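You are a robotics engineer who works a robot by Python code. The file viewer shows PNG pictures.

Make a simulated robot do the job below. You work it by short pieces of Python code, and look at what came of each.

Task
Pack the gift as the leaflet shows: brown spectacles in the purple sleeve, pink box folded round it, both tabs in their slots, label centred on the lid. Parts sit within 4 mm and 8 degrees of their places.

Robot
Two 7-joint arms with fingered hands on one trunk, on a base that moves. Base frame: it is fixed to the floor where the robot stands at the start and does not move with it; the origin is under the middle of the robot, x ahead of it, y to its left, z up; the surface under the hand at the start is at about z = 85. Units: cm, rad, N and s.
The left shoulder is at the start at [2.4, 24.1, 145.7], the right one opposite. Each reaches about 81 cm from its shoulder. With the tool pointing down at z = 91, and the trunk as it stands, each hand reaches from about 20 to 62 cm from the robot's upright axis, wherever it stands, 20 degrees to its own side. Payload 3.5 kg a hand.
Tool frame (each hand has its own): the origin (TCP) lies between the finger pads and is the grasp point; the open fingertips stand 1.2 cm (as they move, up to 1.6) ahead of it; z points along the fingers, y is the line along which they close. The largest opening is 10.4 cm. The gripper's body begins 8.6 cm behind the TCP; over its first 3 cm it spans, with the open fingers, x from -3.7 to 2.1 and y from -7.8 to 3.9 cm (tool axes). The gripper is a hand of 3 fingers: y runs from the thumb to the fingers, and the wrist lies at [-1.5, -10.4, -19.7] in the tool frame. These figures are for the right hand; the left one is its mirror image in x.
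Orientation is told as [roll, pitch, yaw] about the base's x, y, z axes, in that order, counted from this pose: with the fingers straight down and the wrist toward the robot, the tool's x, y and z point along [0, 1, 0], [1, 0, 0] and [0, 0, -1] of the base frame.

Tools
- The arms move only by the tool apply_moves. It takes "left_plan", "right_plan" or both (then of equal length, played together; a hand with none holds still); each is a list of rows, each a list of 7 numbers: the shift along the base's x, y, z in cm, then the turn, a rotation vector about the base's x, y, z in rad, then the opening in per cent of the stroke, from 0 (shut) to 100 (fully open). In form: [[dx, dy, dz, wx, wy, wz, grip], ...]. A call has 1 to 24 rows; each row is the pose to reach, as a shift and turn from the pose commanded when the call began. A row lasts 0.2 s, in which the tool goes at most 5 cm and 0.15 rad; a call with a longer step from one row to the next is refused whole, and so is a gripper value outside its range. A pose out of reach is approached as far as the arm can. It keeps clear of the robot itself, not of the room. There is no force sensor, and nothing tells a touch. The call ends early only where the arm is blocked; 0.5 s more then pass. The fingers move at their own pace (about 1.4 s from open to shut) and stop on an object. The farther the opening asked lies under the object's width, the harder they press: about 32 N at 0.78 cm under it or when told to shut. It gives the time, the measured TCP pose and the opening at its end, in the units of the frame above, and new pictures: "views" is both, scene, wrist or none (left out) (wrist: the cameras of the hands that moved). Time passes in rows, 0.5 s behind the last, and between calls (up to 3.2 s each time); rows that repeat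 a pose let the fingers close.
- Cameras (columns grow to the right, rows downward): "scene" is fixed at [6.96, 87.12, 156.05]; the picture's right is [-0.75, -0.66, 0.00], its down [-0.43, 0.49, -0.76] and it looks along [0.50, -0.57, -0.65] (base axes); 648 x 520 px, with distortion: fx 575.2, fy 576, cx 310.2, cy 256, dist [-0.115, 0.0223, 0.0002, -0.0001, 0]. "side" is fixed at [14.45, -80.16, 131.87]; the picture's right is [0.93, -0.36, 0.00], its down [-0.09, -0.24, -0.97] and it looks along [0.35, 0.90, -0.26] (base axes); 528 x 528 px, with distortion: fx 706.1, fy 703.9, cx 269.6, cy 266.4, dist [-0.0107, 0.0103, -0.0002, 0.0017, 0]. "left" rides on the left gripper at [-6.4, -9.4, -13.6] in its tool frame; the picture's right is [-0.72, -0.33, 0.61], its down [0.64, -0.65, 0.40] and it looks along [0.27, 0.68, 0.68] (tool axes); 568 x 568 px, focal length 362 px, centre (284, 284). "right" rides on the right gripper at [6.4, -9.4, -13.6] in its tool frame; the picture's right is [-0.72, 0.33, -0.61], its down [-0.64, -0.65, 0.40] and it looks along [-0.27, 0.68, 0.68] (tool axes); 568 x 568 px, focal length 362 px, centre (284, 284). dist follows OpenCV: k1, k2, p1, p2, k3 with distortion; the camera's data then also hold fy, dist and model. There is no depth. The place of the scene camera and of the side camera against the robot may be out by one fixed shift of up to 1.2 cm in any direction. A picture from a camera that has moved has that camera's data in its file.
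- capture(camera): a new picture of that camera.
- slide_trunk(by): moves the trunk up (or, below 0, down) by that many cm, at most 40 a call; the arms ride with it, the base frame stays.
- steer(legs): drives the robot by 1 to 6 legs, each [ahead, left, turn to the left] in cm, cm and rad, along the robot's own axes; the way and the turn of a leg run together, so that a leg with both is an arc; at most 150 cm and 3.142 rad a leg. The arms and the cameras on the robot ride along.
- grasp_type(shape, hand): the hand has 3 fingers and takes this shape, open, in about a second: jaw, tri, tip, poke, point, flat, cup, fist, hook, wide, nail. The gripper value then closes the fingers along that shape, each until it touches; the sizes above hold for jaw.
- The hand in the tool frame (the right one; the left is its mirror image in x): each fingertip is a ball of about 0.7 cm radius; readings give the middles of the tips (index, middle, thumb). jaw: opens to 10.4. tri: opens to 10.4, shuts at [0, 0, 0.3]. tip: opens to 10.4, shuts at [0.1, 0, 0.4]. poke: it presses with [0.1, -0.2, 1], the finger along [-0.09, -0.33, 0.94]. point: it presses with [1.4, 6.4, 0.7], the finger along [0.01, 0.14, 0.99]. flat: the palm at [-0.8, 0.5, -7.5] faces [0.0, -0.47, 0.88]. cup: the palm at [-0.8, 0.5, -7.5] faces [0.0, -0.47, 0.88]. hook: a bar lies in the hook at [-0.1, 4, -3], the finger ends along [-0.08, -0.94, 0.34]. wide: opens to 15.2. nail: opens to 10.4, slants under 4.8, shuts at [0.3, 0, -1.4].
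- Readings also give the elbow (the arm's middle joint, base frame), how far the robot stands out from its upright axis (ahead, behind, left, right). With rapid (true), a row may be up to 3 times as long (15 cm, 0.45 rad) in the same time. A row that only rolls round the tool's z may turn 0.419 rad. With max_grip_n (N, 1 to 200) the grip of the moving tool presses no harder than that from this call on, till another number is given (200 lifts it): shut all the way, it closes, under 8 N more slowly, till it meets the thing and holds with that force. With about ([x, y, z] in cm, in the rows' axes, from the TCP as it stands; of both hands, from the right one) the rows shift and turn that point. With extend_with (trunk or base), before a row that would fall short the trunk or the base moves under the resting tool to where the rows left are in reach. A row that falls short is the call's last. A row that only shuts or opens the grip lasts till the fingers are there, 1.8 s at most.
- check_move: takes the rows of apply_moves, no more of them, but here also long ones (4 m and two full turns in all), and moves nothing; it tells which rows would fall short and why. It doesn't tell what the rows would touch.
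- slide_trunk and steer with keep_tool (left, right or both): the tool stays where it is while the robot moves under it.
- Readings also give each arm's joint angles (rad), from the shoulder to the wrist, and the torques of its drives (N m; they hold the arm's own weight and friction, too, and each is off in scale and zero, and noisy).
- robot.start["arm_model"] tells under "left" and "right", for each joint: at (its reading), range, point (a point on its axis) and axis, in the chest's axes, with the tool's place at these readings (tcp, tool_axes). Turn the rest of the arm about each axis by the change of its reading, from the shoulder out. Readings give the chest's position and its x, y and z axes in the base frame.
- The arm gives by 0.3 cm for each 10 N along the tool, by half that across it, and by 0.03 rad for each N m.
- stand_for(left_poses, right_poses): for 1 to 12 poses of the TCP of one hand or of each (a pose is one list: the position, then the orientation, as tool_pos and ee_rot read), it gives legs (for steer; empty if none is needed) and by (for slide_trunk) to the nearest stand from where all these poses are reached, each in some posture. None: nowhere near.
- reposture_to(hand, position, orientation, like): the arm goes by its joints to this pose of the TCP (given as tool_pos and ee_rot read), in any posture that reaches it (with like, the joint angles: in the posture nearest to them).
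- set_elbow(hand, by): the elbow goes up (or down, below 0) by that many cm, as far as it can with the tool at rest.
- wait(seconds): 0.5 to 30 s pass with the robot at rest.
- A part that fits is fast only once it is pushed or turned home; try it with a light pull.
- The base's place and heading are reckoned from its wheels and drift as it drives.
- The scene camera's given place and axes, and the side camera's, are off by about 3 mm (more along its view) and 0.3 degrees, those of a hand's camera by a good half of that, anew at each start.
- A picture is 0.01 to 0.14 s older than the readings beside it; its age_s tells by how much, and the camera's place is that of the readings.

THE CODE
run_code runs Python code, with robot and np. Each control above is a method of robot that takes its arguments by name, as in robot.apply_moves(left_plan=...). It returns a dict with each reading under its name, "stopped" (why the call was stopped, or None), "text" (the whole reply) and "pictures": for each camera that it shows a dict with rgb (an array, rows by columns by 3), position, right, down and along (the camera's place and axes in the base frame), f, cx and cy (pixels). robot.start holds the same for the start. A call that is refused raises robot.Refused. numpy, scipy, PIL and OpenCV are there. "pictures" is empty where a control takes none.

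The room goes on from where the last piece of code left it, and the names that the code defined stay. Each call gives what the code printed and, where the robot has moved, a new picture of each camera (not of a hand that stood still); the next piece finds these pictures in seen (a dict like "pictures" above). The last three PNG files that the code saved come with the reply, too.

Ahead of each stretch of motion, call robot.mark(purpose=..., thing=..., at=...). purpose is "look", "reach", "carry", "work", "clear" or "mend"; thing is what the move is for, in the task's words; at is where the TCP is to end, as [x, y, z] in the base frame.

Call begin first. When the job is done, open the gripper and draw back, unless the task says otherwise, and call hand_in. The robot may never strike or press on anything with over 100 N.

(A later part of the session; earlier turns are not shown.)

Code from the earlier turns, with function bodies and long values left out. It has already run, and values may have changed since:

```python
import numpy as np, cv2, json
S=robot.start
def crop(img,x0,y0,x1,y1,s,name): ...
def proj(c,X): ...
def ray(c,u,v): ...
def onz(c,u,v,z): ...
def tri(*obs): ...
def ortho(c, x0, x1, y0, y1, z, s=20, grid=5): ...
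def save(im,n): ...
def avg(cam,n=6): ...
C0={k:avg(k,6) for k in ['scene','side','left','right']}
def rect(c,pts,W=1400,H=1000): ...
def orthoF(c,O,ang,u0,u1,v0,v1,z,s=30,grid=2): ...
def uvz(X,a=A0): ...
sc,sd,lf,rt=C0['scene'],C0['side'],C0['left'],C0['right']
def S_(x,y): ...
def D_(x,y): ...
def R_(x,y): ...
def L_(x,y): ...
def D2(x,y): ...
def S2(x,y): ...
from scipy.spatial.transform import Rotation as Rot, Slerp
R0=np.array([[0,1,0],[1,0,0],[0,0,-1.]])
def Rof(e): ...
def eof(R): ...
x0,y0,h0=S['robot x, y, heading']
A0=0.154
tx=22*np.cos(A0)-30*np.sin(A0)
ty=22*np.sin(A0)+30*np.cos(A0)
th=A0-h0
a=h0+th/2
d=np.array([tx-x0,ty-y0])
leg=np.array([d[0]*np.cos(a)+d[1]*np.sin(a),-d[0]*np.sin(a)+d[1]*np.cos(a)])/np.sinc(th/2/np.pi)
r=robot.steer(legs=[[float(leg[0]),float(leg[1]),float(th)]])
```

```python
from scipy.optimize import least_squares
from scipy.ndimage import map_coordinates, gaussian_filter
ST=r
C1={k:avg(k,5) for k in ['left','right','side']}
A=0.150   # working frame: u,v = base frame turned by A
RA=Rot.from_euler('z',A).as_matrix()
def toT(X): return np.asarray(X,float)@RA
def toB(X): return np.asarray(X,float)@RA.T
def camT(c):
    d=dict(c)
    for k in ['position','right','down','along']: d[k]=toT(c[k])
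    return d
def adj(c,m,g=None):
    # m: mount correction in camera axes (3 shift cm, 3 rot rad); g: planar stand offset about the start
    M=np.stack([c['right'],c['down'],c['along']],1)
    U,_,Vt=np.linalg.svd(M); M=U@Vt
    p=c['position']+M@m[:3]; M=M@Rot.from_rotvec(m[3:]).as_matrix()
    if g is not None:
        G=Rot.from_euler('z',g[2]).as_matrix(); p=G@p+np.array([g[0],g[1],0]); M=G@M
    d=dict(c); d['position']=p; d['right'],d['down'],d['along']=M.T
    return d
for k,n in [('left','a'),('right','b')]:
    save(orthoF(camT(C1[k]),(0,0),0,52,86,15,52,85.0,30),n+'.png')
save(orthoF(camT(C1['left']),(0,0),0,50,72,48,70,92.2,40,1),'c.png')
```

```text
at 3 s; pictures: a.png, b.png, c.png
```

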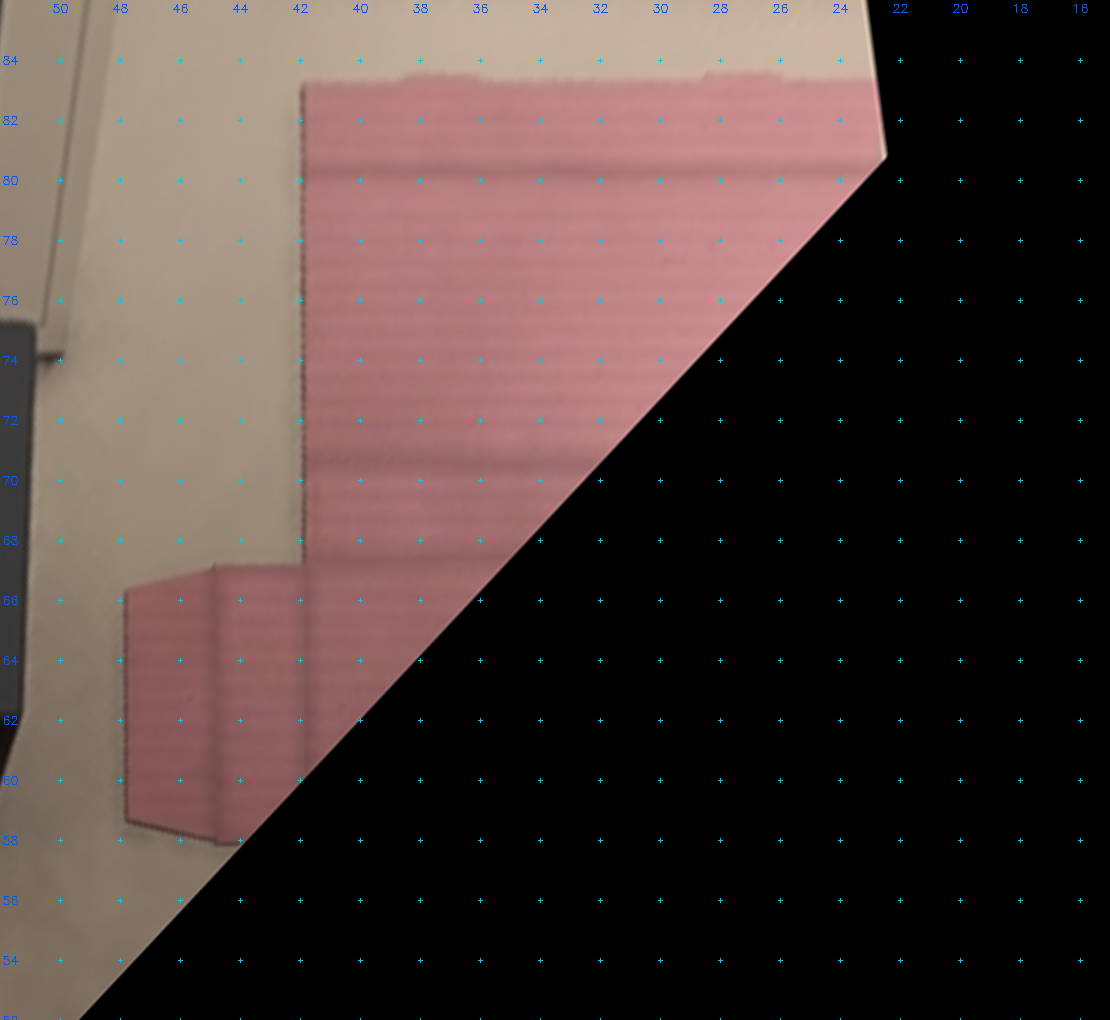

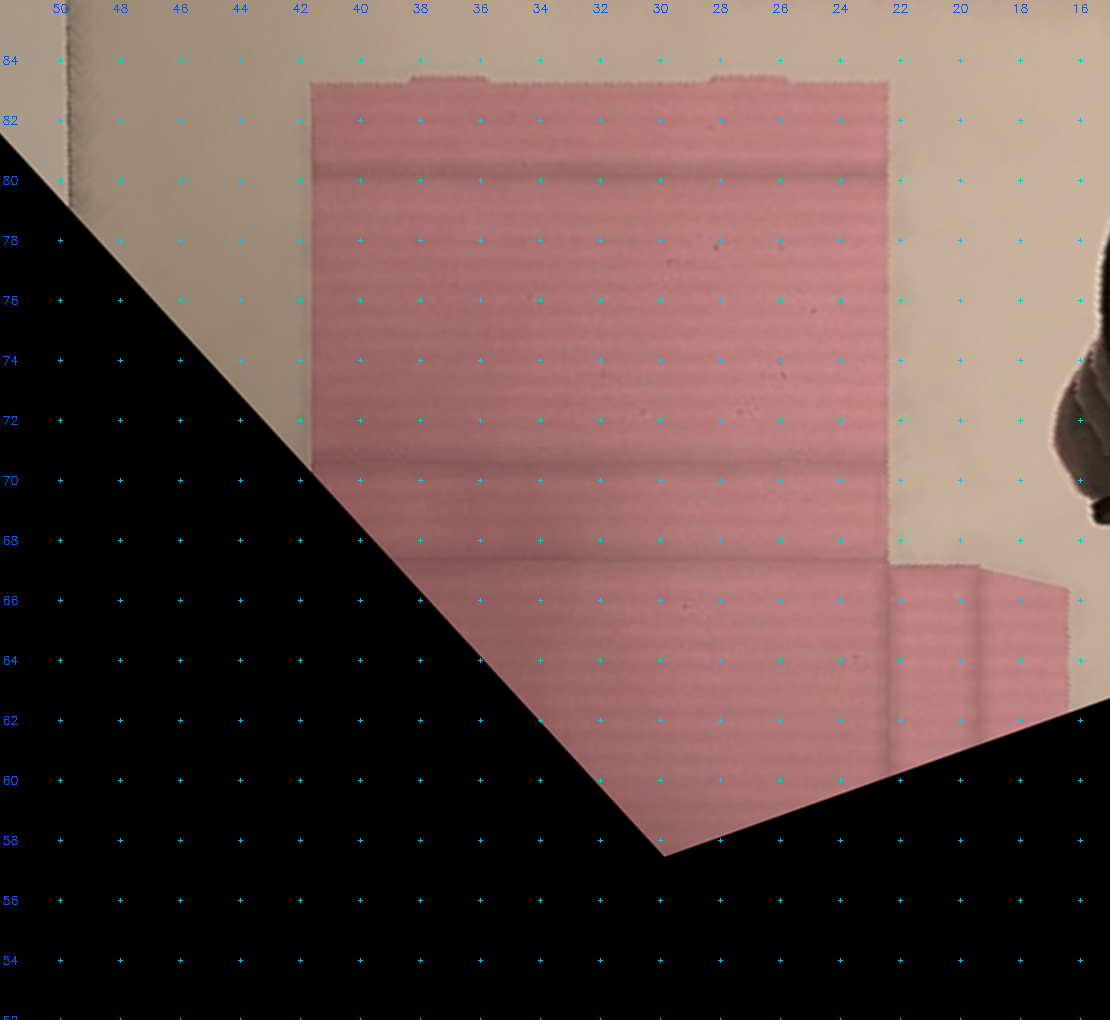

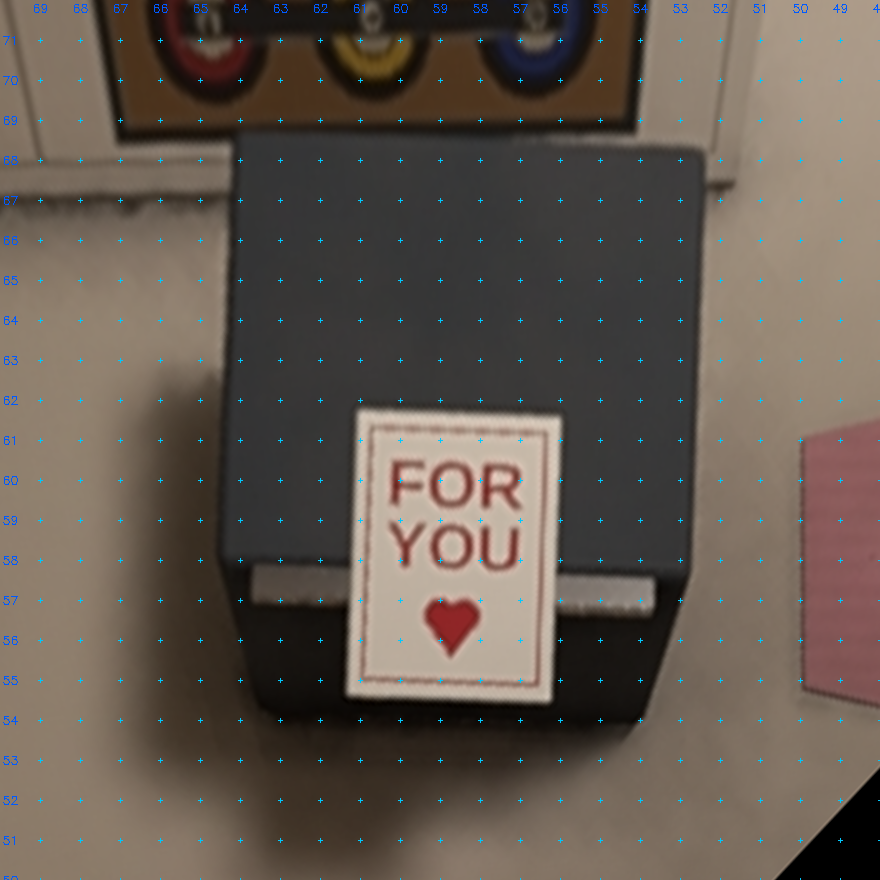

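```python
def pinkness(rgb):
    f=rgb.astype(float); return f[...,0]-f[...,1]
def edge_pts(c,Pa,Pb,F,w=4,n=14,mode='step',minc=12,trim=0.12):
    ts=np.linspace(trim,1-trim,n); Q=Pa+(Pb-Pa)*ts[:,None]; uv=proj(c,Q)
    d=proj(c,Q+(Pb-Pa)*0.01)-uv; d/=np.linalg.norm(d,axis=1)[:,None]; nr=np.stack([-d[:,1],d[:,0]],1)
    H,W=F.shape; out=[]; s=np.arange(-w,w+.01,.25)
    for p,q,t in zip(uv,nr,d):
        if not(w+2<p[0]<W-w-3 and w+2<p[1]<H-w-3): continue
        pr=np.mean([map_coordinates(F,[p[1]+q[1]*s+t[1]*k,p[0]+q[0]*s+t[0]*k],order=1) for k in (-1.5,-.5,.5,1.5)],0)
        if mode=='step':
            a,b=pr[:3].mean(),pr[-3:].mean()
            if abs(a-b)<minc: continue
            fr=np.clip((pr-b)/(a-b),-.2,1.2).mean(); o=-w-.125+fr*(2*w+.25)
        else:
            base=np.linspace(pr[:3].mean(),pr[-3:].mean(),len(pr)); dd=np.clip(base-pr,0,None)
            if dd.max()<minc: continue
            dd=np.clip(dd-.4*dd.max(),0,None); o=(dd*s).sum()/dd.sum()
        out.append(p+q*o)
    return np.array(out).reshape(-1,2)
def line_res(c,Pa,Pb,pts):
    K=np.array([[c['f'],0,c['cx']],[0,c.get('fy',c['f']),c['cy']],[0,0,1.]])
    p=cv2.undistortPoints(pts.reshape(-1,1,2).astype(float),K,np.asarray(c.get('dist',np.zeros(5)),float)).reshape(-1,2)
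    M=np.stack([c['right'],c['down'],c['along']],0)
    l=np.cross(M@(Pa-c['position']),M@(Pb-c['position'])); l/=np.linalg.norm(l[:2])
    return (p@l[:2]+l[2])*c['f']
# blank: origin at the middle of the back crease
def blank_lines(b):
    u,v,a,z,hw,fr,bw,lid,fp,sw,sf,sn,sb=b
    Rz=Rot.from_euler('z',a).as_matrix(); f=lambda x,y:Rz@np.array([x,y,0])+np.array([u,v,z])
    E=bw+lid+fp; L={}
    L['front']=(f(-fr,-hw),f(-fr,hw),'step'); L['far']=(f(E,-3.3),f(E,3.3),'step')
    L['cb']=(f(0,-hw),f(0,hw),'dip');L['cl']=(f(bw,-hw),f(bw,hw),'dip');L['cf']=(f(bw+lid,-hw),f(bw+lid,hw),'dip')
    for s,n in((1,'L'),(-1,'R')):
        L['side'+n]=(f(1,s*hw),f(E,s*hw),'step'); L['far'+n]=(f(E,s*6.8),f(E,s*hw),'step')
        L['out'+n]=(f(-8.5,s*(hw+sw+sf)),f(-1,s*(hw+sw+sf)),'step')
        L['wb'+n]=(f(-sb,s*(hw+.3)),f(-sb,s*(hw+sw)),'step'); L['wn'+n]=(f(-sn,s*(hw+.3)),f(-sn,s*(hw+sw)),'step')
        L['c1'+n]=(f(-9,s*hw),f(-.5,s*hw),'dip'); L['c2'+n]=(f(-9,s*(hw+sw)),f(-.5,s*(hw+sw)),'dip')
    return L
def label_lines(l):
    u,v,a,z,hl,hw=l
    Rz=Rot.from_euler('z',a).as_matrix(); f=lambda x,y:Rz@np.array([x,y,0])+np.array([u,v,z])
    return {'lf':(f(-hl,-hw),f(-hl,hw),'w'),'lb':(f(hl,-hw),f(hl,hw),'w'),'ll':(f(0,hw),f(hl,hw),'w'),'lr':(f(0,-hw),f(hl,-hw),'w')}
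views=[('scene',0,camT(C0['scene'])),('side',0,camT(C0['side'])),('left',0,camT(C0['left'])),('right',0,camT(C0['right'])),('left',1,camT(C1['left'])),('right',1,camT(C1['right']))]
names=['left','right','scene','side']
x=np.concatenate([[67.3,32.1,0,85.0,9.6,10.55,3.27,9.65,3.0,3.0,3.0,9.4,0.12],[58.1,58.65,-0.03,92.2,3.57,2.55],np.zeros(24),[0,-0.6,0],[0,0,0]])
def cam_of(x,nm,st,c):
    i=names.index(nm); m=x[19+6*i:25+6*i]
    d=adj(c,m,x[43:46] if st==0 else None)
    if nm in('scene','side'): d['position']=d['position']+x[46:49]
    return d
# start values per view
init={0:(0,-0.85,0),1:(0.75,0.4,0),2:(0,0,0),3:(0,0,0),4:(0,0,0),5:(0,0,0)}
def measure(x,first=False):
    M=[]
    for vi,(nm,st,c) in enumerate(views):
        cc=cam_of(x,nm,st,c)
        Fp=pinkness(c['rgb']); Fg=c['rgb'].astype(float).mean(2)
        L={**blank_lines(x[:13]),**label_lines(x[13:19])}
        for k,(a,b,mode) in L.items():
            if vi==2 and (k.startswith('l') or k.endswith('L') or k in('cb','cl','cf','far')): continue
            if vi==3 and k not in('sideR','farR'): continue
            if vi==1 and mode=='w' and k!='lb': pass
            w=(7 if first else 3.5)
            if mode=='dip' and first: continue
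            n=int(np.clip(np.linalg.norm(proj(cc,a)-proj(cc,b))/6,2,12))
            pts=edge_pts(cc,a,b,Fp if mode=='step' else Fg,w if mode!='dip' else 4,n,'dip' if mode=='dip' else 'step',{'step':12,'dip':3,'w':60}[mode])
            if len(pts): M.append((vi,k,pts))
    return M
def resid(x,M):
    L={**blank_lines(x[:13]),**label_lines(x[13:19])}; cs=[cam_of(x,*v) for v in views]
    R=[line_res(cs[vi],L[k][0],L[k][1],pts)/(0.35*np.sqrt(len(pts))) for vi,k,pts in M]
    pri=[x[19:31]/np.array([.12,.12,.12,.0025,.0025,.0025]*2),x[31:43]/np.array([.2,.2,.4,.004,.004,.004]*2),x[43:46]/[1,1,.02],x[46:49]/.6,(x[4:13]-xi[4:13])/.3]
    return np.concatenate(R+pri)
xi=x.copy()
# coarse corner start
cor={'FR':(-10.55,-9.6),'FL':(-10.55,9.6),'BR':(15.92,-9.6),'BL':(15.92,9.6)}
obs=[(0,'FR',S_(1007,268)),(0,'FL',S_(749,564)),(0,'BR',S_(548,65)),(0,'BL',S_(267,301)),(1,'FR',D_(561,569)),(1,'FL',D_(332,418)),(1,'BR',D_(1144,440)),(1,'BL',D_(878,317))]
def r0(y):
    xx=x.copy(); xx[19:]=y; cs=[cam_of(xx,*v) for v in views]
    R=[(proj(cs[vi],np.array([67.3+cor[k][0],32.1+cor[k][1],85.0]))-np.array(o[1:]))/.5 for vi,k,o in obs]
    R.append((proj(cs[2],np.array([56.75,22.5,85]))-proj(C0['left'],Rot.from_euler('z',.148).as_matrix()@np.array([56.85,22.92,85.1])))/.5)
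    R.append((proj(cs[2],np.array([56.75,41.7,85]))-proj(C0['left'],Rot.from_euler('z',.148).as_matrix()@np.array([56.65,42.25,85.1])))/.5)
    return np.concatenate(R+[resid(xx,[])])
x[19:]=least_squares(r0,x[19:]).x
for it in range(4):
    M=measure(x)
    s=least_squares(resid,x,args=(M,),loss='soft_l1',f_scale=.6); x=s.x
np.set_printoptions(precision=3,suppress=True,linewidth=160)
print('blank',x[:13]);print('label',x[13:19]);print(x[19:43].reshape(4,6));print(x[43:])
cov=np.linalg.inv(s.jac.T@s.jac); print('sd',np.sqrt(np.diag(cov))[:19])
L={**blank_lines(x[:13]),**label_lines(x[13:19])}; cs=[cam_of(x,*v) for v in views]
for vi in range(6): print(vi,{k:round(float(line_res(cs[vi],L[k][0],L[k][1],p).mean()),1) for v,k,p in M if v==vi})
XC=x.copy()
```

```text
blank [67.341 32.191  0.003 85.008  9.594 10.626  3.177  9.688  3.001  3.003  2.979  9.365  0.211]
label [58.022 58.594 -0.038 92.338  3.586  2.562]
[[-0.007 -0.02   0.125  0.     0.003 -0.   ]
 [-0.003  0.025 -0.077  0.003 -0.003  0.001]
 [ 0.057 -0.006 -0.212  0.003  0.001 -0.   ]
 [ 0.049  0.012  0.006  0.     0.004  0.001]]
[-0.154 -0.041 -0.003 -0.198 -0.388  0.186]
sd [0.201 0.159 0.003 0.215 0.041 0.078 0.042 0.062 0.044 0.029 0.033 0.069 0.037 0.191 0.137 0.013 0.222 0.031 0.024]
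0 {'front': 0.1, 'far': -0.1, 'cb': 0.1, 'cl': 0.1, 'cf': -0.1, 'sideL': -0.0, 'farL': 0.2, 'outL': 0.0, 'wbL': 0.0, 'wnL': -0.1, 'c1L': 0.1, 'c2L': -0.1, 'sideR': 0.1, 'farR': 0.1, 'outR': 0.0, 'wbR': -0.0, 'wnR': -0.1, 'c1R': -0.0, 'c2R': -0.1, 'lf': -0.1, 'lb': 0.1, 'll': -0.1, 'lr': 0.1}
1 {'front': -0.1, 'far': -0.0, 'cb': 0.1, 'cl': 0.1, 'cf': -0.0, 'sideL': 0.0, 'farL': -0.1, 'outL': -0.0, 'wbL': -0.0, 'wnL': -0.0, 'c1L': 0.2, 'c2L': -0.1, 'sideR': 0.0, 'farR': -0.2, 'outR': 0.0, 'wbR': 0.1, 'wnR': 0.1, 'c1R': -0.1, 'c2R': -0.1, 'lb': -0.0, 'll': 0.4, 'lr': -0.4}
2 {'front': -0.2, 'sideR': -0.1, 'farR': -0.2, 'outR': 0.1, 'wbR': -0.3, 'wnR': -0.1, 'c1R': -0.0, 'c2R': -0.1}
3 {'sideR': 0.1, 'farR': 0.3}
4 {'far': -0.0, 'cb': -0.3, 'cl': -0.1, 'cf': 0.0, 'sideL': -0.2, 'farL': -0.1, 'outL': 0.1, 'wbL': 0.1, 'c1L': 0.2, 'c2L': -0.1, 'farR': -0.1, 'lf': 0.1, 'lb': -0.1, 'll': 0.1, 'lr': -0.1}
5 {'far': 0.1, 'cb': 0.1, 'cl': -0.0, 'cf': 0.1, 'sideL': -0.1, 'farL': 0.1, 'sideR': 0.1, 'farR': -0.0, 'outR': 0.1, 'wbR': 0.1, 'c1R': -0.1, 'c2R': -0.0}
at 3 s; pictures: none, as the robot has not moved
```

```python
def CC(c,nm,st=1): return cam_of(XC,nm,st,camT(c))
K0={k:CC(C0[k],k,0) for k in names}; K1={k:CC(C1[k],k,1) for k in ['left','right']}
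def R_(x,y): return (K0['right'],0+(x+.5)/4.5-.5,170+(y+.5)/4.5-.5)
def L_(x,y): return (K0['left'],335+(x+.5)/5-.5,0+(y+.5)/5-.5)
def D2(x,y): return (K0['side'],260+(x+.5)/5-.5,330+(y+.5)/5-.5)
def S2(x,y): return (K0['scene'],255+(x+.5)/6-.5,160+(y+.5)/6-.5)
for n,o in {'hinge L':(R_(282,545),L_(488,605),D2(241,232),S2(620,478)),'hinge R':(R_(722,777),L_(838,206),D2(482,372),S2(799,284)),'tip L':(R_(272,623),L_(567,587),D2(196,243),S2(695,475)),'tip R':(R_(655,833),L_(890,250),D2(394,389),S2(846,322)),
 'mouth near':(R_(862,630),L_(692,140),D2(688,345),S2(663,198)),'mouth far':(R_(993,474),D2(941,310),S2(505,106)),
 'X1':(R_(590,312),L_(287,432),S2(385,303),D2(556,150)),'X2':(R_(720,345),L_(325,330),S2(403,244),D2(665,176)),'X3':(R_(848,480),L_(497,182),S2(533,177),D2(752,238)),'X4':(R_(722,455),L_(452,297),S2(513,243),D2(623,224))}.items():
    X,e=tri(*o); print(n,X,e)
save(orthoF(K0['right'],(0,0),0,62,80,-14,10,86.7,45,1),'a.png')
save(orthoF(K1['right'],(0,0),0,62,80,-14,10,86.7,45,1),'b.png')
save(orthoF(K0['right'],(0,0),0,52,64,-12,8,85.5,55,1),'c.png')
```

```text
hinge L [59.348  4.692 85.984] [0.18, 0.13, 0.07, 0.03]
hinge R [59.202 -8.071 86.419] [0.17, 0.13, 0.11, 0.13]
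tip L [57.11   3.781 86.446] [0.13, 0.12, 0.03, 0.02]
tip R [56.883 -7.158 86.168] [0.13, 0.15, 0.02, 0.08]
mouth near [65.548 -9.811 86.569] [0.11, 0.07, 0.08, 0.06]
mouth far [ 73.492 -11.789  86.676] [0.13, 0.1, 0.11]
X1 [69.953  2.103 87.388] [0.22, 0.08, 0.12, 0.06]
X2 [71.547 -1.424 87.429] [0.32, 0.33, 0.17, 0.06]
X3 [69.748 -7.11  87.662] [0.33, 0.28, 0.22, 0.41]
X4 [68.169 -3.379 87.298] [0.26, 0.18, 0.07, 0.07]
at 3 s; pictures: a.png, b.png, c.png
```

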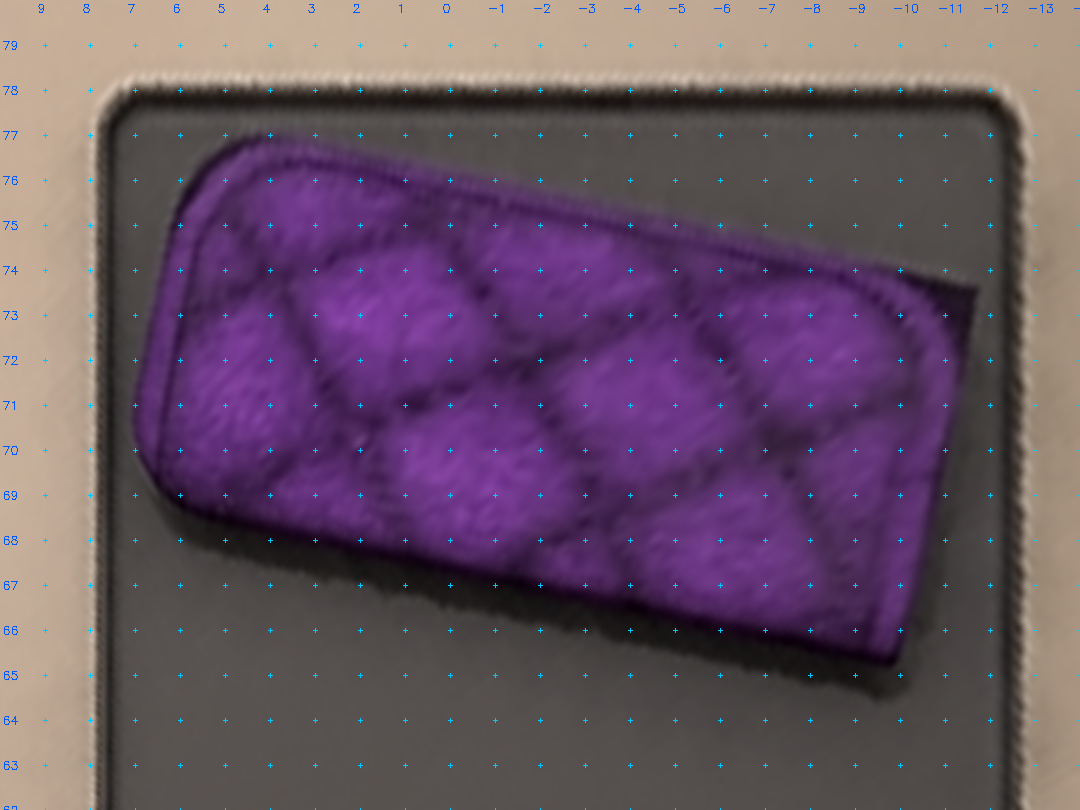

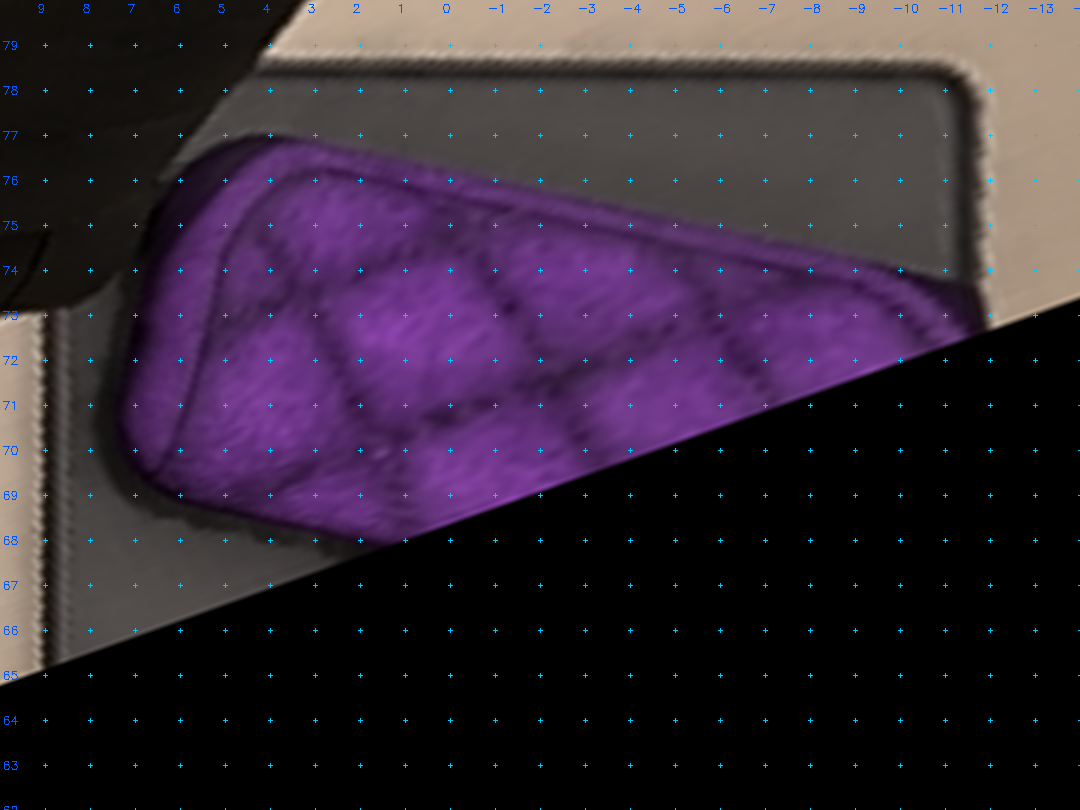

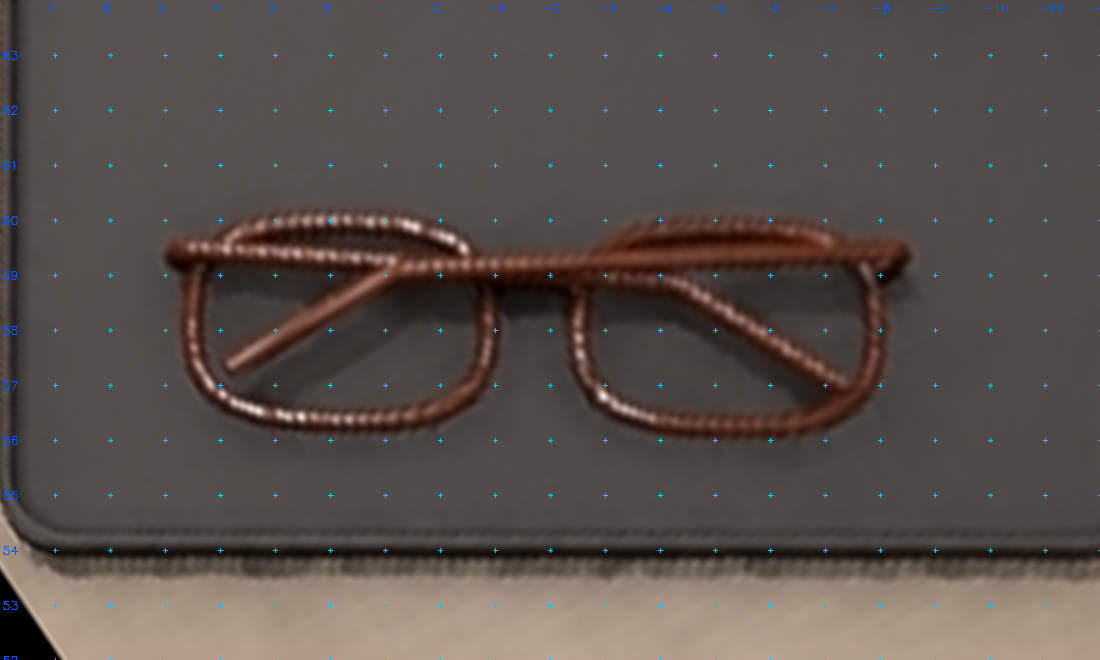

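```python
TR=tri((K0['scene'],177.3,70.8),(K0['side'],513,196));BR=tri((K0['scene'],242,201),(K0['side'],439.5,346.5),(K0['left'],326.5,94.3),(K0['right'],162,163))
TL=tri((K0['side'],373.5,170),(K0['left'],72.5,149),(K1['right'],240,40.5));BL=tri((K0['side'],317,287),(K1['right'],88,227),(K1['left'],378,123))
print(TL,TR,BL,BR)
LF=[TL[0],TR[0],BL[0]]
def rect2(c,a0,a1,b0,b1,s=3200,X=None):
    X=np.array(LF if X is None else X); W=int((a1-a0)*s);H=int((b1-b0)*s*np.linalg.norm(X[2]-X[0])/np.linalg.norm(X[1]-X[0]))
    u,v=np.meshgrid(np.linspace(a0,a1,W),np.linspace(b0,b1,H))
    Q=X[0]+u[...,None]*(X[1]-X[0])+v[...,None]*(X[2]-X[0])
    uv=proj(c,Q).astype(np.float32)
    return cv2.remap(c['rgb'],uv[...,0],uv[...,1],cv2.INTER_LANCZOS4)
save(rect2(K1['right'],0,.76,.08,.7,1900),'a.png')
save(np.vstack([rect2(K0[k],.25,1,.12,.4,2000) for k in['left','scene','side']]),'b.png')
```

```text
(array([104.609,  46.542, 111.249]), [0.06, 0.04, 0.09]) (array([102.783,   4.495, 111.222]), [0.08, 0.08]) (array([89.717, 47.014, 85.077]), [0.08, 0.07, 0.11]) (array([88.028,  5.2  , 85.022]), [0.24, 0.05, 0.09, 0.19])
at 3 s; pictures: a.png, b.png
```

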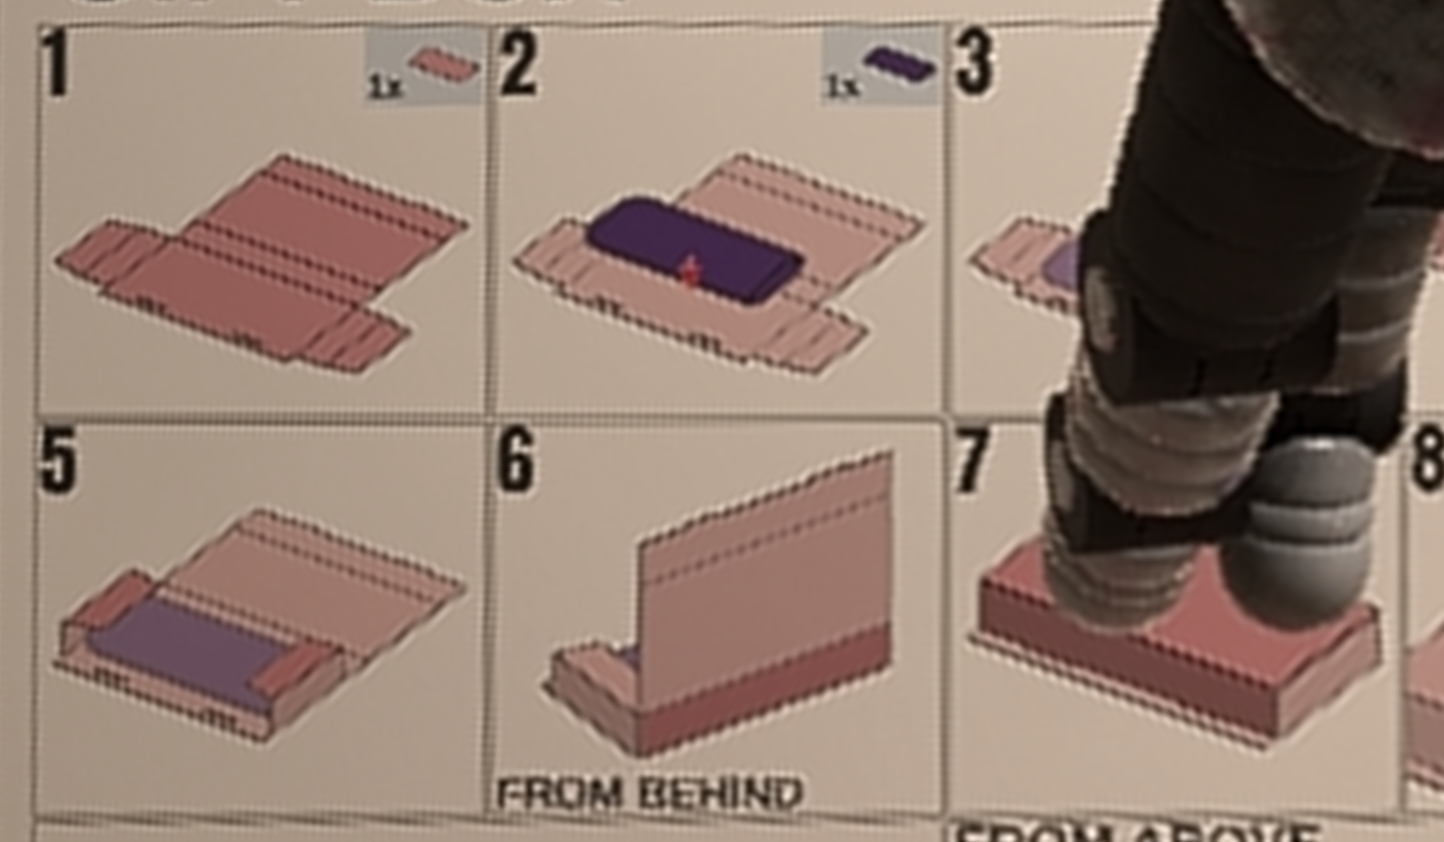

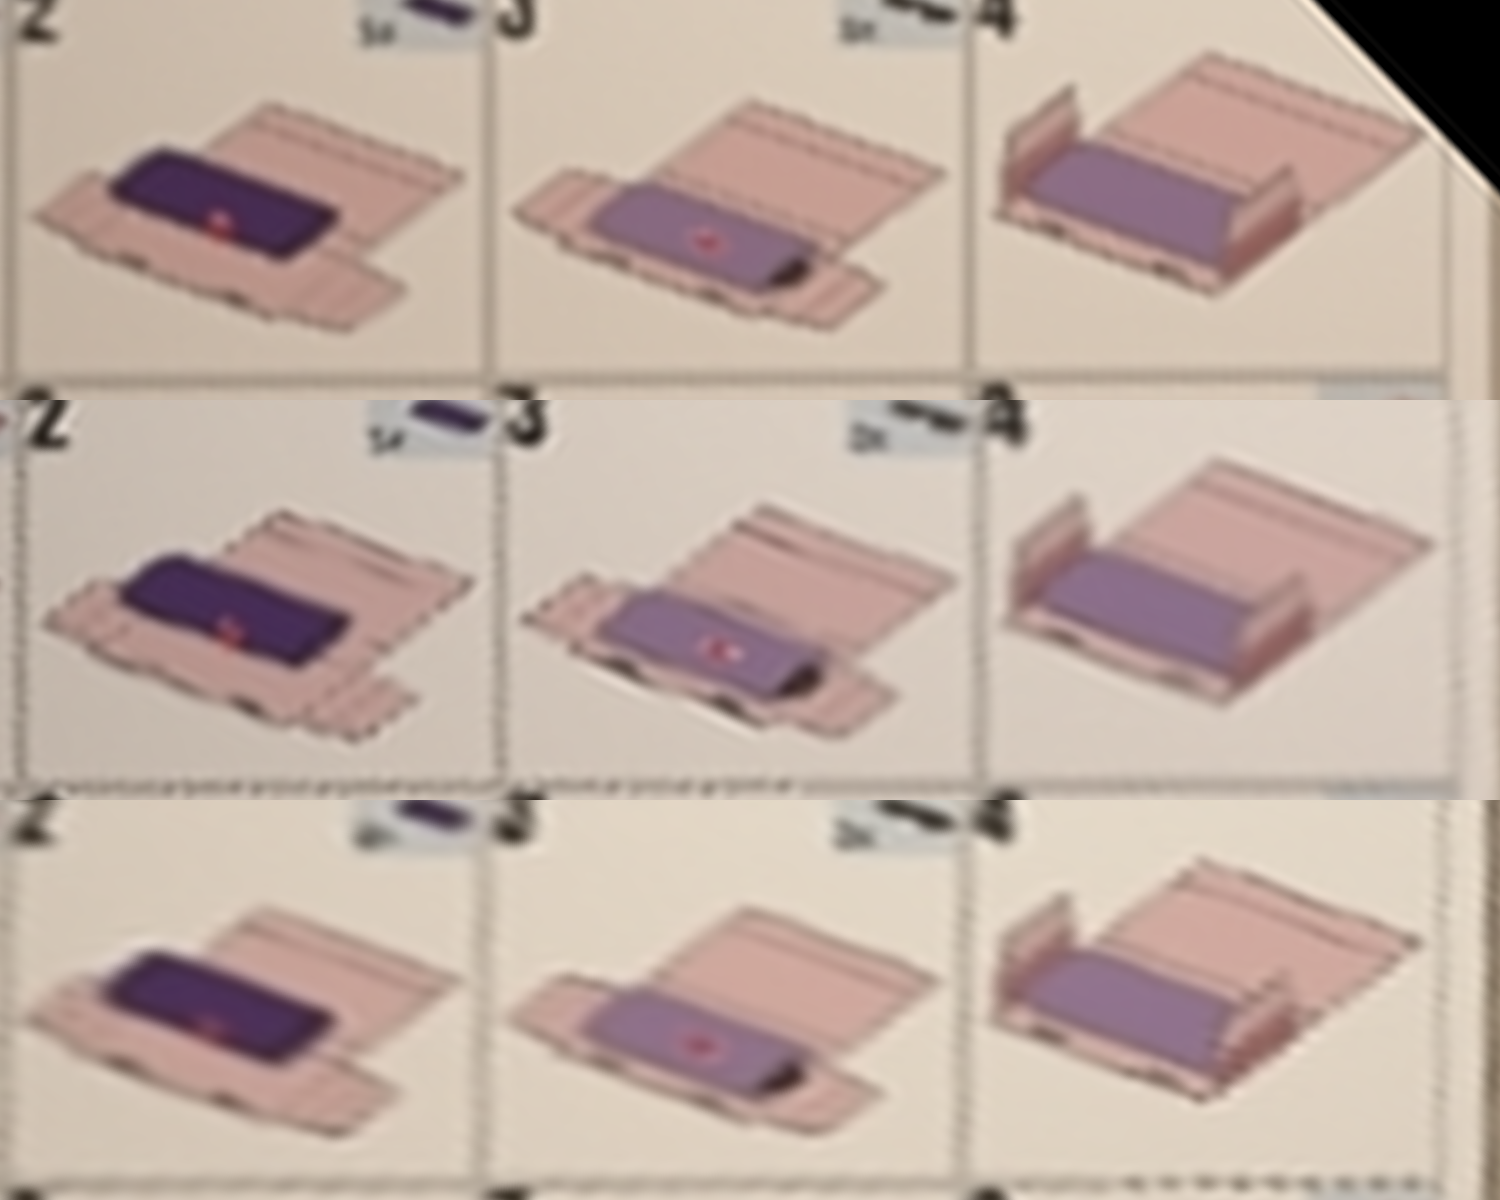

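```python
from scipy.interpolate import PchipInterpolator
def rx(a): return Rot.from_euler('x',a).as_matrix()
def ry(a): return Rot.from_euler('y',a).as_matrix()
def rz(a): return Rot.from_euler('z',a).as_matrix()
def RT(yaw=0,pitch=0,roll=0): return rz(yaw)@ry(pitch)@rx(roll)@R0   # tool axes in the table frame
def meas(h,st=None):
    st=st or ST
    return toT(st[h+'_tool_pos']),RA.T@Rof(st[h+'_ee_rot'])
CMD={}; GR={'left':100.,'right':100.}
def sync(*hs):
    for h in hs or('left','right'): CMD[h]=meas(h)
sync()
def ang(Ra,Rb): return np.linalg.norm(Rot.from_matrix(Rb@Ra.T).as_rotvec())
def path(h,wps,v=4.0,w=0.125,n=None,start=None,ease=0.5):
    p0,Rs,g0=start if start is not None else (*CMD[h],GR[h])
    Ps=[np.array(p0,float)];Rr=[Rs];G=[g0];T=[0.]
    for wp in wps:
        p,R,g=wp[:3]; vv=wp[3] if len(wp)>3 else v
        p=Ps[-1] if p is None else np.array(p,float); R=Rr[-1] if R is None else R; g=G[-1] if g is None else g
        T.append(T[-1]+max(np.linalg.norm(p-Ps[-1])/vv,ang(Rr[-1],R)/w,abs(g-G[-1])/25,0.3)); Ps.append(p);Rr.append(R);G.append(g)
    f=PchipInterpolator(T,np.array(Ps)); sl=Slerp(T,Rot.from_matrix(np.array(Rr)))
    N=n or max(1,int(np.ceil(T[-1]*(1+.3*ease))))
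    while True:
        s=np.arange(1,N+1)/N; s=(1-ease*.6)*s+ease*.6*(3*s*s-2*s**3); t=np.clip(s*T[-1],0,T[-1])
        out=[(f(a),sl(a).as_matrix(),float(np.interp(a,T,G))) for a in t]
        pp=[(Ps[0],Rr[0],0)]+out
        if all(np.linalg.norm(b[0]-a[0])<4.9 and ang(a[1],b[1])<.147 for a,b in zip(pp,pp[1:])): return out
        N+=1
def rows(h,seq,ref=None):
    p0,Rs=ref or CMD[h]
    return [[*map(float,toB(p-p0)),*map(float,toB(Rot.from_matrix(R@Rs.T).as_rotvec())),float(np.clip(g,0,100))] for p,R,g in seq]
def tips(h,st=None):
    st=st or ST; p,R=meas(h,st); return p+np.array(st[h+'_fingertips'])@R.T
def show(*hs):
    for h in hs or('left','right'):
        p,R=meas(h); print(h,'tcp',p.round(2),'rpy',eof(R).round(3),'err',(p-CMD[h][0]).round(2),Rot.from_matrix(R@CMD[h][1].T).as_rotvec().round(3),'w',ST[h+'_gripper_width'],ST[h+'_shape'])
        print('   tips',tips(h).round(2).tolist(),'tool',ST[h+'_fingertips']);print('   q',ST[h+'_joint angles'],'tq',ST[h+'_joint torques'],'elbow',toT(ST[h+'_elbow']).round(0))
    print('t',ST['t'],'chest',toT(ST['chest position']).round(1),'stopped',ST['stopped'])
def run(left=None,right=None,free=True,quiet=False,**kw):
    global ST
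    sq={h:list(s) for h,s in(('left',left),('right',right)) if s is not None}
    N=max(len(s) for s in sq.values())
    for s in sq.values(): s+=[s[-1]]*(N-len(s))
    k=int(np.ceil(N/24)); m=int(np.ceil(N/k))
    for i in range(0,N,m):
        ST=robot.apply_moves(**{h+'_plan':rows(h,s[i:i+m]) for h,s in sq.items()},**kw)
        for h,s in sq.items(): e=s[i:i+m][-1]; CMD[h]=(e[0],e[1]); GR[h]=e[2]
        if ST['stopped']: print('STOPPED',ST['text']); break
    if not quiet: show(*sq)
    if free is True: sync(*sq)
    elif free: sync(*free)
    return ST
def chk(left=None,right=None):
    kw={}
    for h,s in(('left',left),('right',right)):
        if s is not None:
            idx=np.unique(np.linspace(0,len(s)-1,min(24,len(s))).round().astype(int)); kw[h+'_plan']=rows(h,[s[i] for i in idx])
    if len(kw)==2:
        N=max(len(v) for v in kw.values())
        for v in kw.values(): v+=[v[-1]]*(N-len(v))
    print(robot.check_move(**kw)['text'])
# arm model
AM=S['arm_model']
def fk(h,q,st=None,dz=0):
    st=st or ST; m=AM[h]; R=np.eye(3); t=np.zeros(3); pts=[]
    for i in range(7):
        a=np.array(m['axis'][i]);p=np.array(m['point'][i]); pts.append(R@p+t)
        Q=Rot.from_rotvec(a/np.linalg.norm(a)*(q[i]-m['at'][i])).as_matrix()
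        t=R@(p-Q@p)+t; R=R@Q
    Cx=RA.T@np.array(st['chest axes']).T; c=toT(st['chest position'])+[0,0,dz]
    return Cx@(R@np.array(m['tcp'])+t)+c, Cx@R@np.array(m['tool_axes']).T, np.array(pts)@Cx.T+c
def ik(h,p,R,q0=None,dz=0,wq=.02):
    q0=np.array(ST[h+'_joint angles'] if q0 is None else q0); rg=np.array(AM[h]['range'])
    def f(q):
        a,B,_=fk(h,q,dz=dz); return np.r_[a-p,20*Rot.from_matrix(B@R.T).as_rotvec(),wq*(q-q0)]
    s=least_squares(f,np.clip(q0,rg[:,0]+.021,rg[:,1]-.021),bounds=(rg[:,0]+.02,rg[:,1]-.02))
    return s.x,np.linalg.norm(s.fun[:6])
print(fk('right',ST['right_joint angles'])[0],meas('right')[0])
SY=-0.218; SC=np.array([71.42,-2.18])
Rg=RT(SY)
seq=path('right',[([73,15,111],RT(-0.08),97),([*SC,96],Rg,95),([*SC,87.0],Rg,95)])
chk(right=seq); print(len(seq))
for p,R in[([*SC,87.0],Rg),([62.5,32.2,86.7],RT(0)),([58.1,-5.2,86.3],RT(0)),([62.5,20,86.9],RT(0))]:
    print(ik('right',np.array(p),R))
```

```text
[ 69.384  29.923 117.659] [ 69.526  29.946 117.63 ]
right hand would fall short: row 14 (row 14: joint 5 at its end (1 is at the shoulder); short by 2.2 cm and 0.0 rad; another posture of the arm reaches the last pose; with extend_with the robot looks for a place from which the rows are in reach)
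right fingertips at the last pose, as now bent (base frame): [[76.7, 8.6, 86.7], [76.7, 6.9, 86.6], [65.0, 8.8, 86.8]]
14
(array([ 0.926,  0.568, -1.913,  0.971, -2.842,  0.487, -1.391]), np.float64(0.3654795957496375))
(array([ 0.88 , -0.102, -2.106,  0.949, -2.842,  0.94 , -1.204]), np.float64(7.218289331009841e-05))
(array([-0.126,  0.569, -0.314,  1.431, -2.842,  0.524, -2.779]), np.float64(0.0003199371266299558))
(array([ 1.155,  0.07 , -2.546,  1.3  , -2.842,  0.864, -0.765]), np.float64(0.22227976731646198))
at 3 s; pictures: scene, side
```

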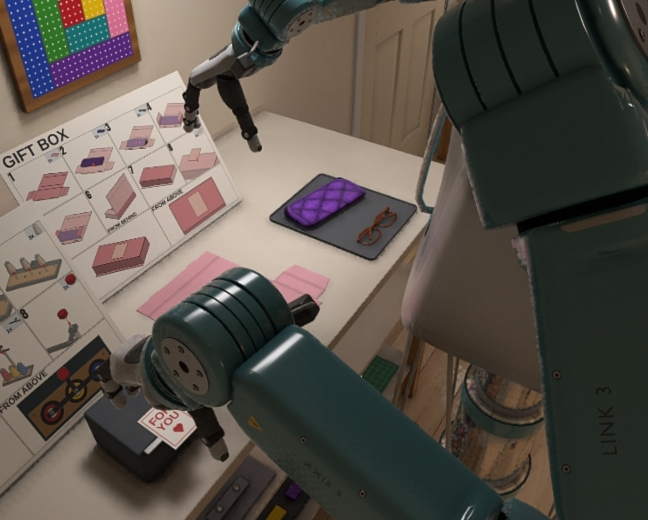

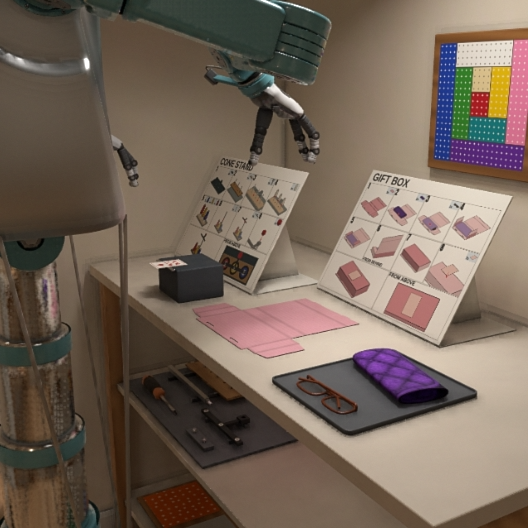

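```python
def ikn(h,p,R,dz=0,el=None):
    sg=1 if h=='left' else -1; best=None; rg=np.array(AM[h]['range']); mid=rg.mean(1); hw=(rg[:,1]-rg[:,0])/2
    for q5 in(-1.5,0,1.5):
      for q7 in(-2,0,2):
        def f(q):
            a,B,_=fk(h,q,dz=dz); return np.r_[a-p,20*Rot.from_matrix(B@R.T).as_rotvec(),.05*((q-mid)/hw)**2]
        q0=np.array([.3,.5,0,1.4,q5,-.6,q7]); lo=rg[:,0]+.02; hi=rg[:,1]-.02; hi[5]=0
        s=least_squares(f,q0,bounds=(lo,hi),max_nfev=60)
        if best is None or s.cost<best.cost: best=s
    return best.x,np.linalg.norm(best.fun[:6]),fk(h,best.x,dz=dz)[2][3]
Rsup=np.stack([[-1,0,0],[0,0,-1],[0,1,0]],1).astype(float); Rsup[:,0]=np.cross(Rsup[:,1],Rsup[:,2])
Rlab=np.stack([[0,1,0],[0,0,-1],[1,0,0]],1).astype(float); Rlab[:,0]=np.cross(Rlab[:,1],Rlab[:,2])
keys=[('right','sleeve',[*SC,87],Rg),('right','place',[62.5,32.2,86.7],RT(0)),('right','specs',[58.1,-5.2,86.3],RT(0)),('right','ins',[62.5,21,86.7],RT(0)),
('right','sup',[61,23,92.5],Rsup),('right','flatpush',[62.5,14,80.5],RT(np.pi/2,-.87)),('right','flap',[62.5,19.5,85.5],RT(np.pi/2,-.25)),('right','far',[81,30,85.5],RT(0)),
('left','hold',[62.5,37,88],RT(-np.pi/2)),('left','flap',[62.5,45,85.5],RT(-np.pi/2,-.25)),('left','label',[55,58.6,92.3],Rlab),('left','labelplace',[59.5,32,90],ry(.2)@Rlab)]
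for dz in(0,-12,-20):
    print(dz)
    for h,n,p,R in keys:
        q,e,el=ikn(h,np.array(p,float),R,dz); print(' ',h,n,q.round(2),round(e,2),el.round(0))
```

```text
0
  right sleeve [ 0.43  0.47 -0.77  0.99  0.16 -0.6   0.89] 0.0 [ 37.  -7. 121.]
  right place [ 0.43 -0.07 -1.18  0.95 -0.29 -0.94  1.33] 0.0 [ 38.  10. 119.]
  right specs [ 0.    0.76 -0.66  1.43  0.13 -0.47  0.84] 0.0 [ 26. -14. 123.]
  right ins [ 0.25  0.2  -0.91  1.28 -0.26 -0.89  1.08] 0.0 [ 33.   2. 117.]
  right sup [ 0.39  0.29 -0.66  0.84  1.61 -1.05  1.27] 0.0 [ 37.  -2. 119.]
  right flatpush [ 0.63  0.25 -1.99  0.2  -2.75 -1.23 -2.66] 10.23 [ 41.   1. 121.]
  right flap [ 0.66  0.06 -0.53  0.2   1.56 -1.08 -2.18] 0.48 [ 45.   5. 123.]
  right far [ 0.73 -0.34 -0.09  0.2  -0.91 -0.33  0.98] 6.7 [ 45.  16. 126.]
  left hold [ 0.58  0.24 -0.95  0.87  1.36 -0.92 -1.42] 0.0 [ 42.  58. 121.]
  left flap [ 0.65  0.12 -0.16  0.2   1.24 -1.19 -2.24] 0.57 [ 45.  57. 123.]
  left label [-0.15  0.76 -0.97  1.61 -0.98 -0.73 -1.24] 0.0 [ 23.  73. 122.]
  left labelplace [ 0.23  0.09 -1.27  1.23 -0.53 -1.06 -1.62] 0.0 [ 32.  54. 116.]
-12
  right sleeve [ 0.44  0.72 -0.77  1.53  0.31 -0.98  0.93] 0.0 [ 36. -13. 113.]
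  right place [ 0.42  0.04 -1.08  1.51 -0.19 -1.36  1.1 ] 0.0 [ 38.   7. 106.]
  right specs [ 0.06  1.11 -0.74  1.91  0.24 -0.73  1.05] 0.0 [ 27. -21. 119.]
  right ins [ 0.24  0.28 -0.83  1.77 -0.13 -1.28  0.89] 0.0 [ 33.  -1. 105.]
  right sup [ 0.35  0.56 -0.72  1.48  1.56 -1.05  1.78] 0.0 [ 35.  -9. 109.]
  right flatpush [ 0.74  0.29 -2.    0.2  -2.76 -1.5  -2.52] 3.79 [ 43.  -1. 111.]
  right flap [ 0.51  0.46 -0.8   1.23  1.6  -1.06 -1.44] 0.0 [ 39.  -6. 110.]
  right far [ 0.95 -0.34 -0.7   0.2  -0.11 -0.63  0.85] 0.51 [ 48.  17. 119.]
  left hold [ 0.62  0.45 -0.95  1.43  1.27 -1.1  -0.98] 0.0 [ 42.  65. 112.]
  left flap [ 0.47  0.55 -0.72  1.22  1.66 -1.14 -1.54] 0.0 [ 39.  68. 111.]
  left label [-0.14  1.05 -1.    2.14 -0.67 -0.97 -1.47] 0.0 [ 24.  79. 117.]
  left labelplace [ 0.3   0.21 -1.29  1.76 -0.37 -1.44 -1.82] 0.0 [ 34.  57. 105.]
-20
  right sleeve [ 0.52  0.83 -0.74  1.75  0.43 -1.18  0.92] 0.0 [ 37. -16. 108.]
  right place [ 0.5   0.05 -1.06  1.73 -0.11 -1.6   1.04] 0.0 [ 40.   6. 100.]
  right specs [ 0.07  1.29 -0.65  2.15  0.41 -0.86  1.06] 0.0 [ 27. -23. 116.]
  right ins [ 0.39  0.35 -0.89  1.99  0.   -1.55  0.93] 0.0 [37. -3. 99.]
  right sup [ 0.44  0.7  -0.75  1.74  1.59 -1.07  2.03] 0.0 [ 36. -12. 104.]
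  right flatpush [ 0.62  0.25 -0.11  0.34  1.7  -1.74 -2.2 ] 0.0 [ 44.  -2. 103.]
  right flap [ 0.6   0.61 -0.86  1.51  1.63 -1.07 -1.18] 0.0 [ 40. -10. 105.]
  right far [ 1.03 -0.06 -1.25  0.82  0.4  -1.03  1.02] 0.0 [ 50.  10. 111.]
  left hold [ 0.8   0.57 -1.06  1.65  1.37 -1.13 -0.76] 0.0 [ 45.  68. 108.]
  left flap [ 0.54  0.71 -0.76  1.5   1.71 -1.14 -1.29] 0.0 [ 39.  72. 106.]
  left label [-0.26  1.17 -0.78  2.44 -0.5  -1.08 -1.63] 0.0 [ 23.  81. 112.]
  left labelplace [ 0.4   0.22 -1.29  2.   -0.27 -1.7  -1.89] 0.0 [37. 57. 98.]
at 3 s; pictures: none, as the robot has not moved
```

```python
pw=np.array([72,11,119.]); Rw=RT(-0.12)
q1,e,el=ikn('right',pw,Rw); print(q1,e,el)
q0=np.array(ST['right_joint angles'])
for s in np.linspace(0,1,9):
    p,R,pts=fk('right',q0+(q1-q0)*s); print(round(s,2),p.round(0),(p+R@[0,7,1]).round(0),(p+R@[0,-7,1]).round(0),pts[3].round(0))
```

```text
[ 0.982  0.68  -1.041  1.918  0.583 -1.549  1.105] 0.0008667684298196087 [ 45.779 -11.65  132.752]
0.0 [ 69.  30. 118.] [ 76.  30. 117.] [ 62.  30. 117.] [ 53.   1. 137.]
0.12 [ 63.  39. 119.] [ 69.  39. 115.] [ 56.  39. 121.] [ 52.  -1. 136.]
0.25 [ 60.  44. 128.] [ 64.  46. 122.] [ 56.  44. 133.] [ 52.  -2. 135.]
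0.38 [ 63.  44. 138.] [ 64.  48. 132.] [ 63.  42. 144.] [ 51.  -4. 134.]
0.5 [ 71.  39. 144.] [ 70.  45. 141.] [ 73.  34. 148.] [ 50.  -5. 134.]
0.62 [ 79.  31. 143.] [ 79.  38. 144.] [ 81.  24. 142.] [ 49.  -7. 133.]
0.75 [ 83.  22. 135.] [ 86.  28. 139.] [ 81.  17. 131.] [ 48.  -9. 133.]
0.88 [ 80.  16. 126.] [ 86.  18. 128.] [ 75.  13. 122.] [ 47. -10. 133.]
1.0 [ 72.  11. 119.] [ 79.  10. 118.] [ 65.  12. 118.] [ 46. -12. 133.]
at 3 s; pictures: none, as the robot has not moved
```

```python
pw=np.array([72,7,118.]); Rw=RT(-0.15)
q1,e,el=ikn('right',pw,Rw); print(q1,e,el)
robot.mark(purpose='reach',thing='purple sleeve',at=toB([*SC,87]).tolist())
ST=robot.reposture_to(hand='right',position=toB(pw).tolist(),orientation=eof(RA@Rw).tolist(),like=q1.tolist())
sync(); show('right')
C2={'right':avg('right',5)}
ST=robot.slide_trunk(by=-18); sync(); show()
C3={k:avg(k,5) for k in['right','left']}
save(np.vstack([rect2(CC(c,'right'),.25,1,.12,.4,2000) for c in[C2['right'],C3['right']]]),'a.png')
```

```text
[ 0.942  0.781 -1.017  1.924  0.601 -1.479  1.086] 0.0005999788382709138 [ 43.758 -14.11  133.073]
right tcp [ 72.04   7.05 118.14] rpy [ 0.001 -0.006 -0.153] err [0. 0. 0.] [0. 0. 0.] w 10.35 jaw
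   tips [[77.85, 6.76, 117.88], [77.71, 5.05, 117.72], [66.26, 7.94, 117.95]] tool [[0.59, 5.78, 0.3], [-1.12, 5.9, 0.45], [0.0, -5.85, 0.15]]
   q [0.916, 0.771, -0.983, 1.932, 0.583, -1.496, 1.073] tq [11.64, 2.23, 6.15, 2.27, -0.43, 0.24, 0.05] elbow [ 43. -14. 133.]
t 6.8 chest [ 22.7  29.5 145.6] stopped None
left tcp [47.59 65.59 91.51] rpy [-0.     0.017 -0.006] err [0. 0. 0.] [0. 0. 0.] w 10.36 jaw
   tips [[53.38, 64.95, 91.14], [53.45, 66.66, 91.05], [41.69, 65.65, 91.42]] tool [[-0.6, 5.8, 0.27], [1.11, 5.87, 0.36], [0.03, -5.89, 0.19]]
   q [-0.759, 0.51, 0.503, 2.51, 0.618, -1.131, 0.161] tq [-1.19, 3.59, 2.15, 3.46, -0.12, 1.01, -0.03] elbow [ 10.  70. 109.]
right tcp [ 71.98   6.96 100.02] rpy [ 0.001 -0.006 -0.148] err [0. 0. 0.] [0. 0. 0.] w 10.35 jaw
   tips [[77.78, 6.69, 99.76], [77.65, 4.98, 99.6], [66.19, 7.82, 99.83]] tool [[0.59, 5.78, 0.3], [-1.12, 5.9, 0.45], [0.0, -5.85, 0.15]]
   q [0.702, 0.635, -0.63, 2.033, 0.422, -1.662, 0.873] tq [9.97, 3.37, 4.77, 3.21, -0.39, 0.48, 0.16] elbow [ 43. -11. 109.]
t 9.5 chest [ 24.9  29.6 127.7] stopped None
at 10 s; pictures: scene, right, left, side, a.png
```

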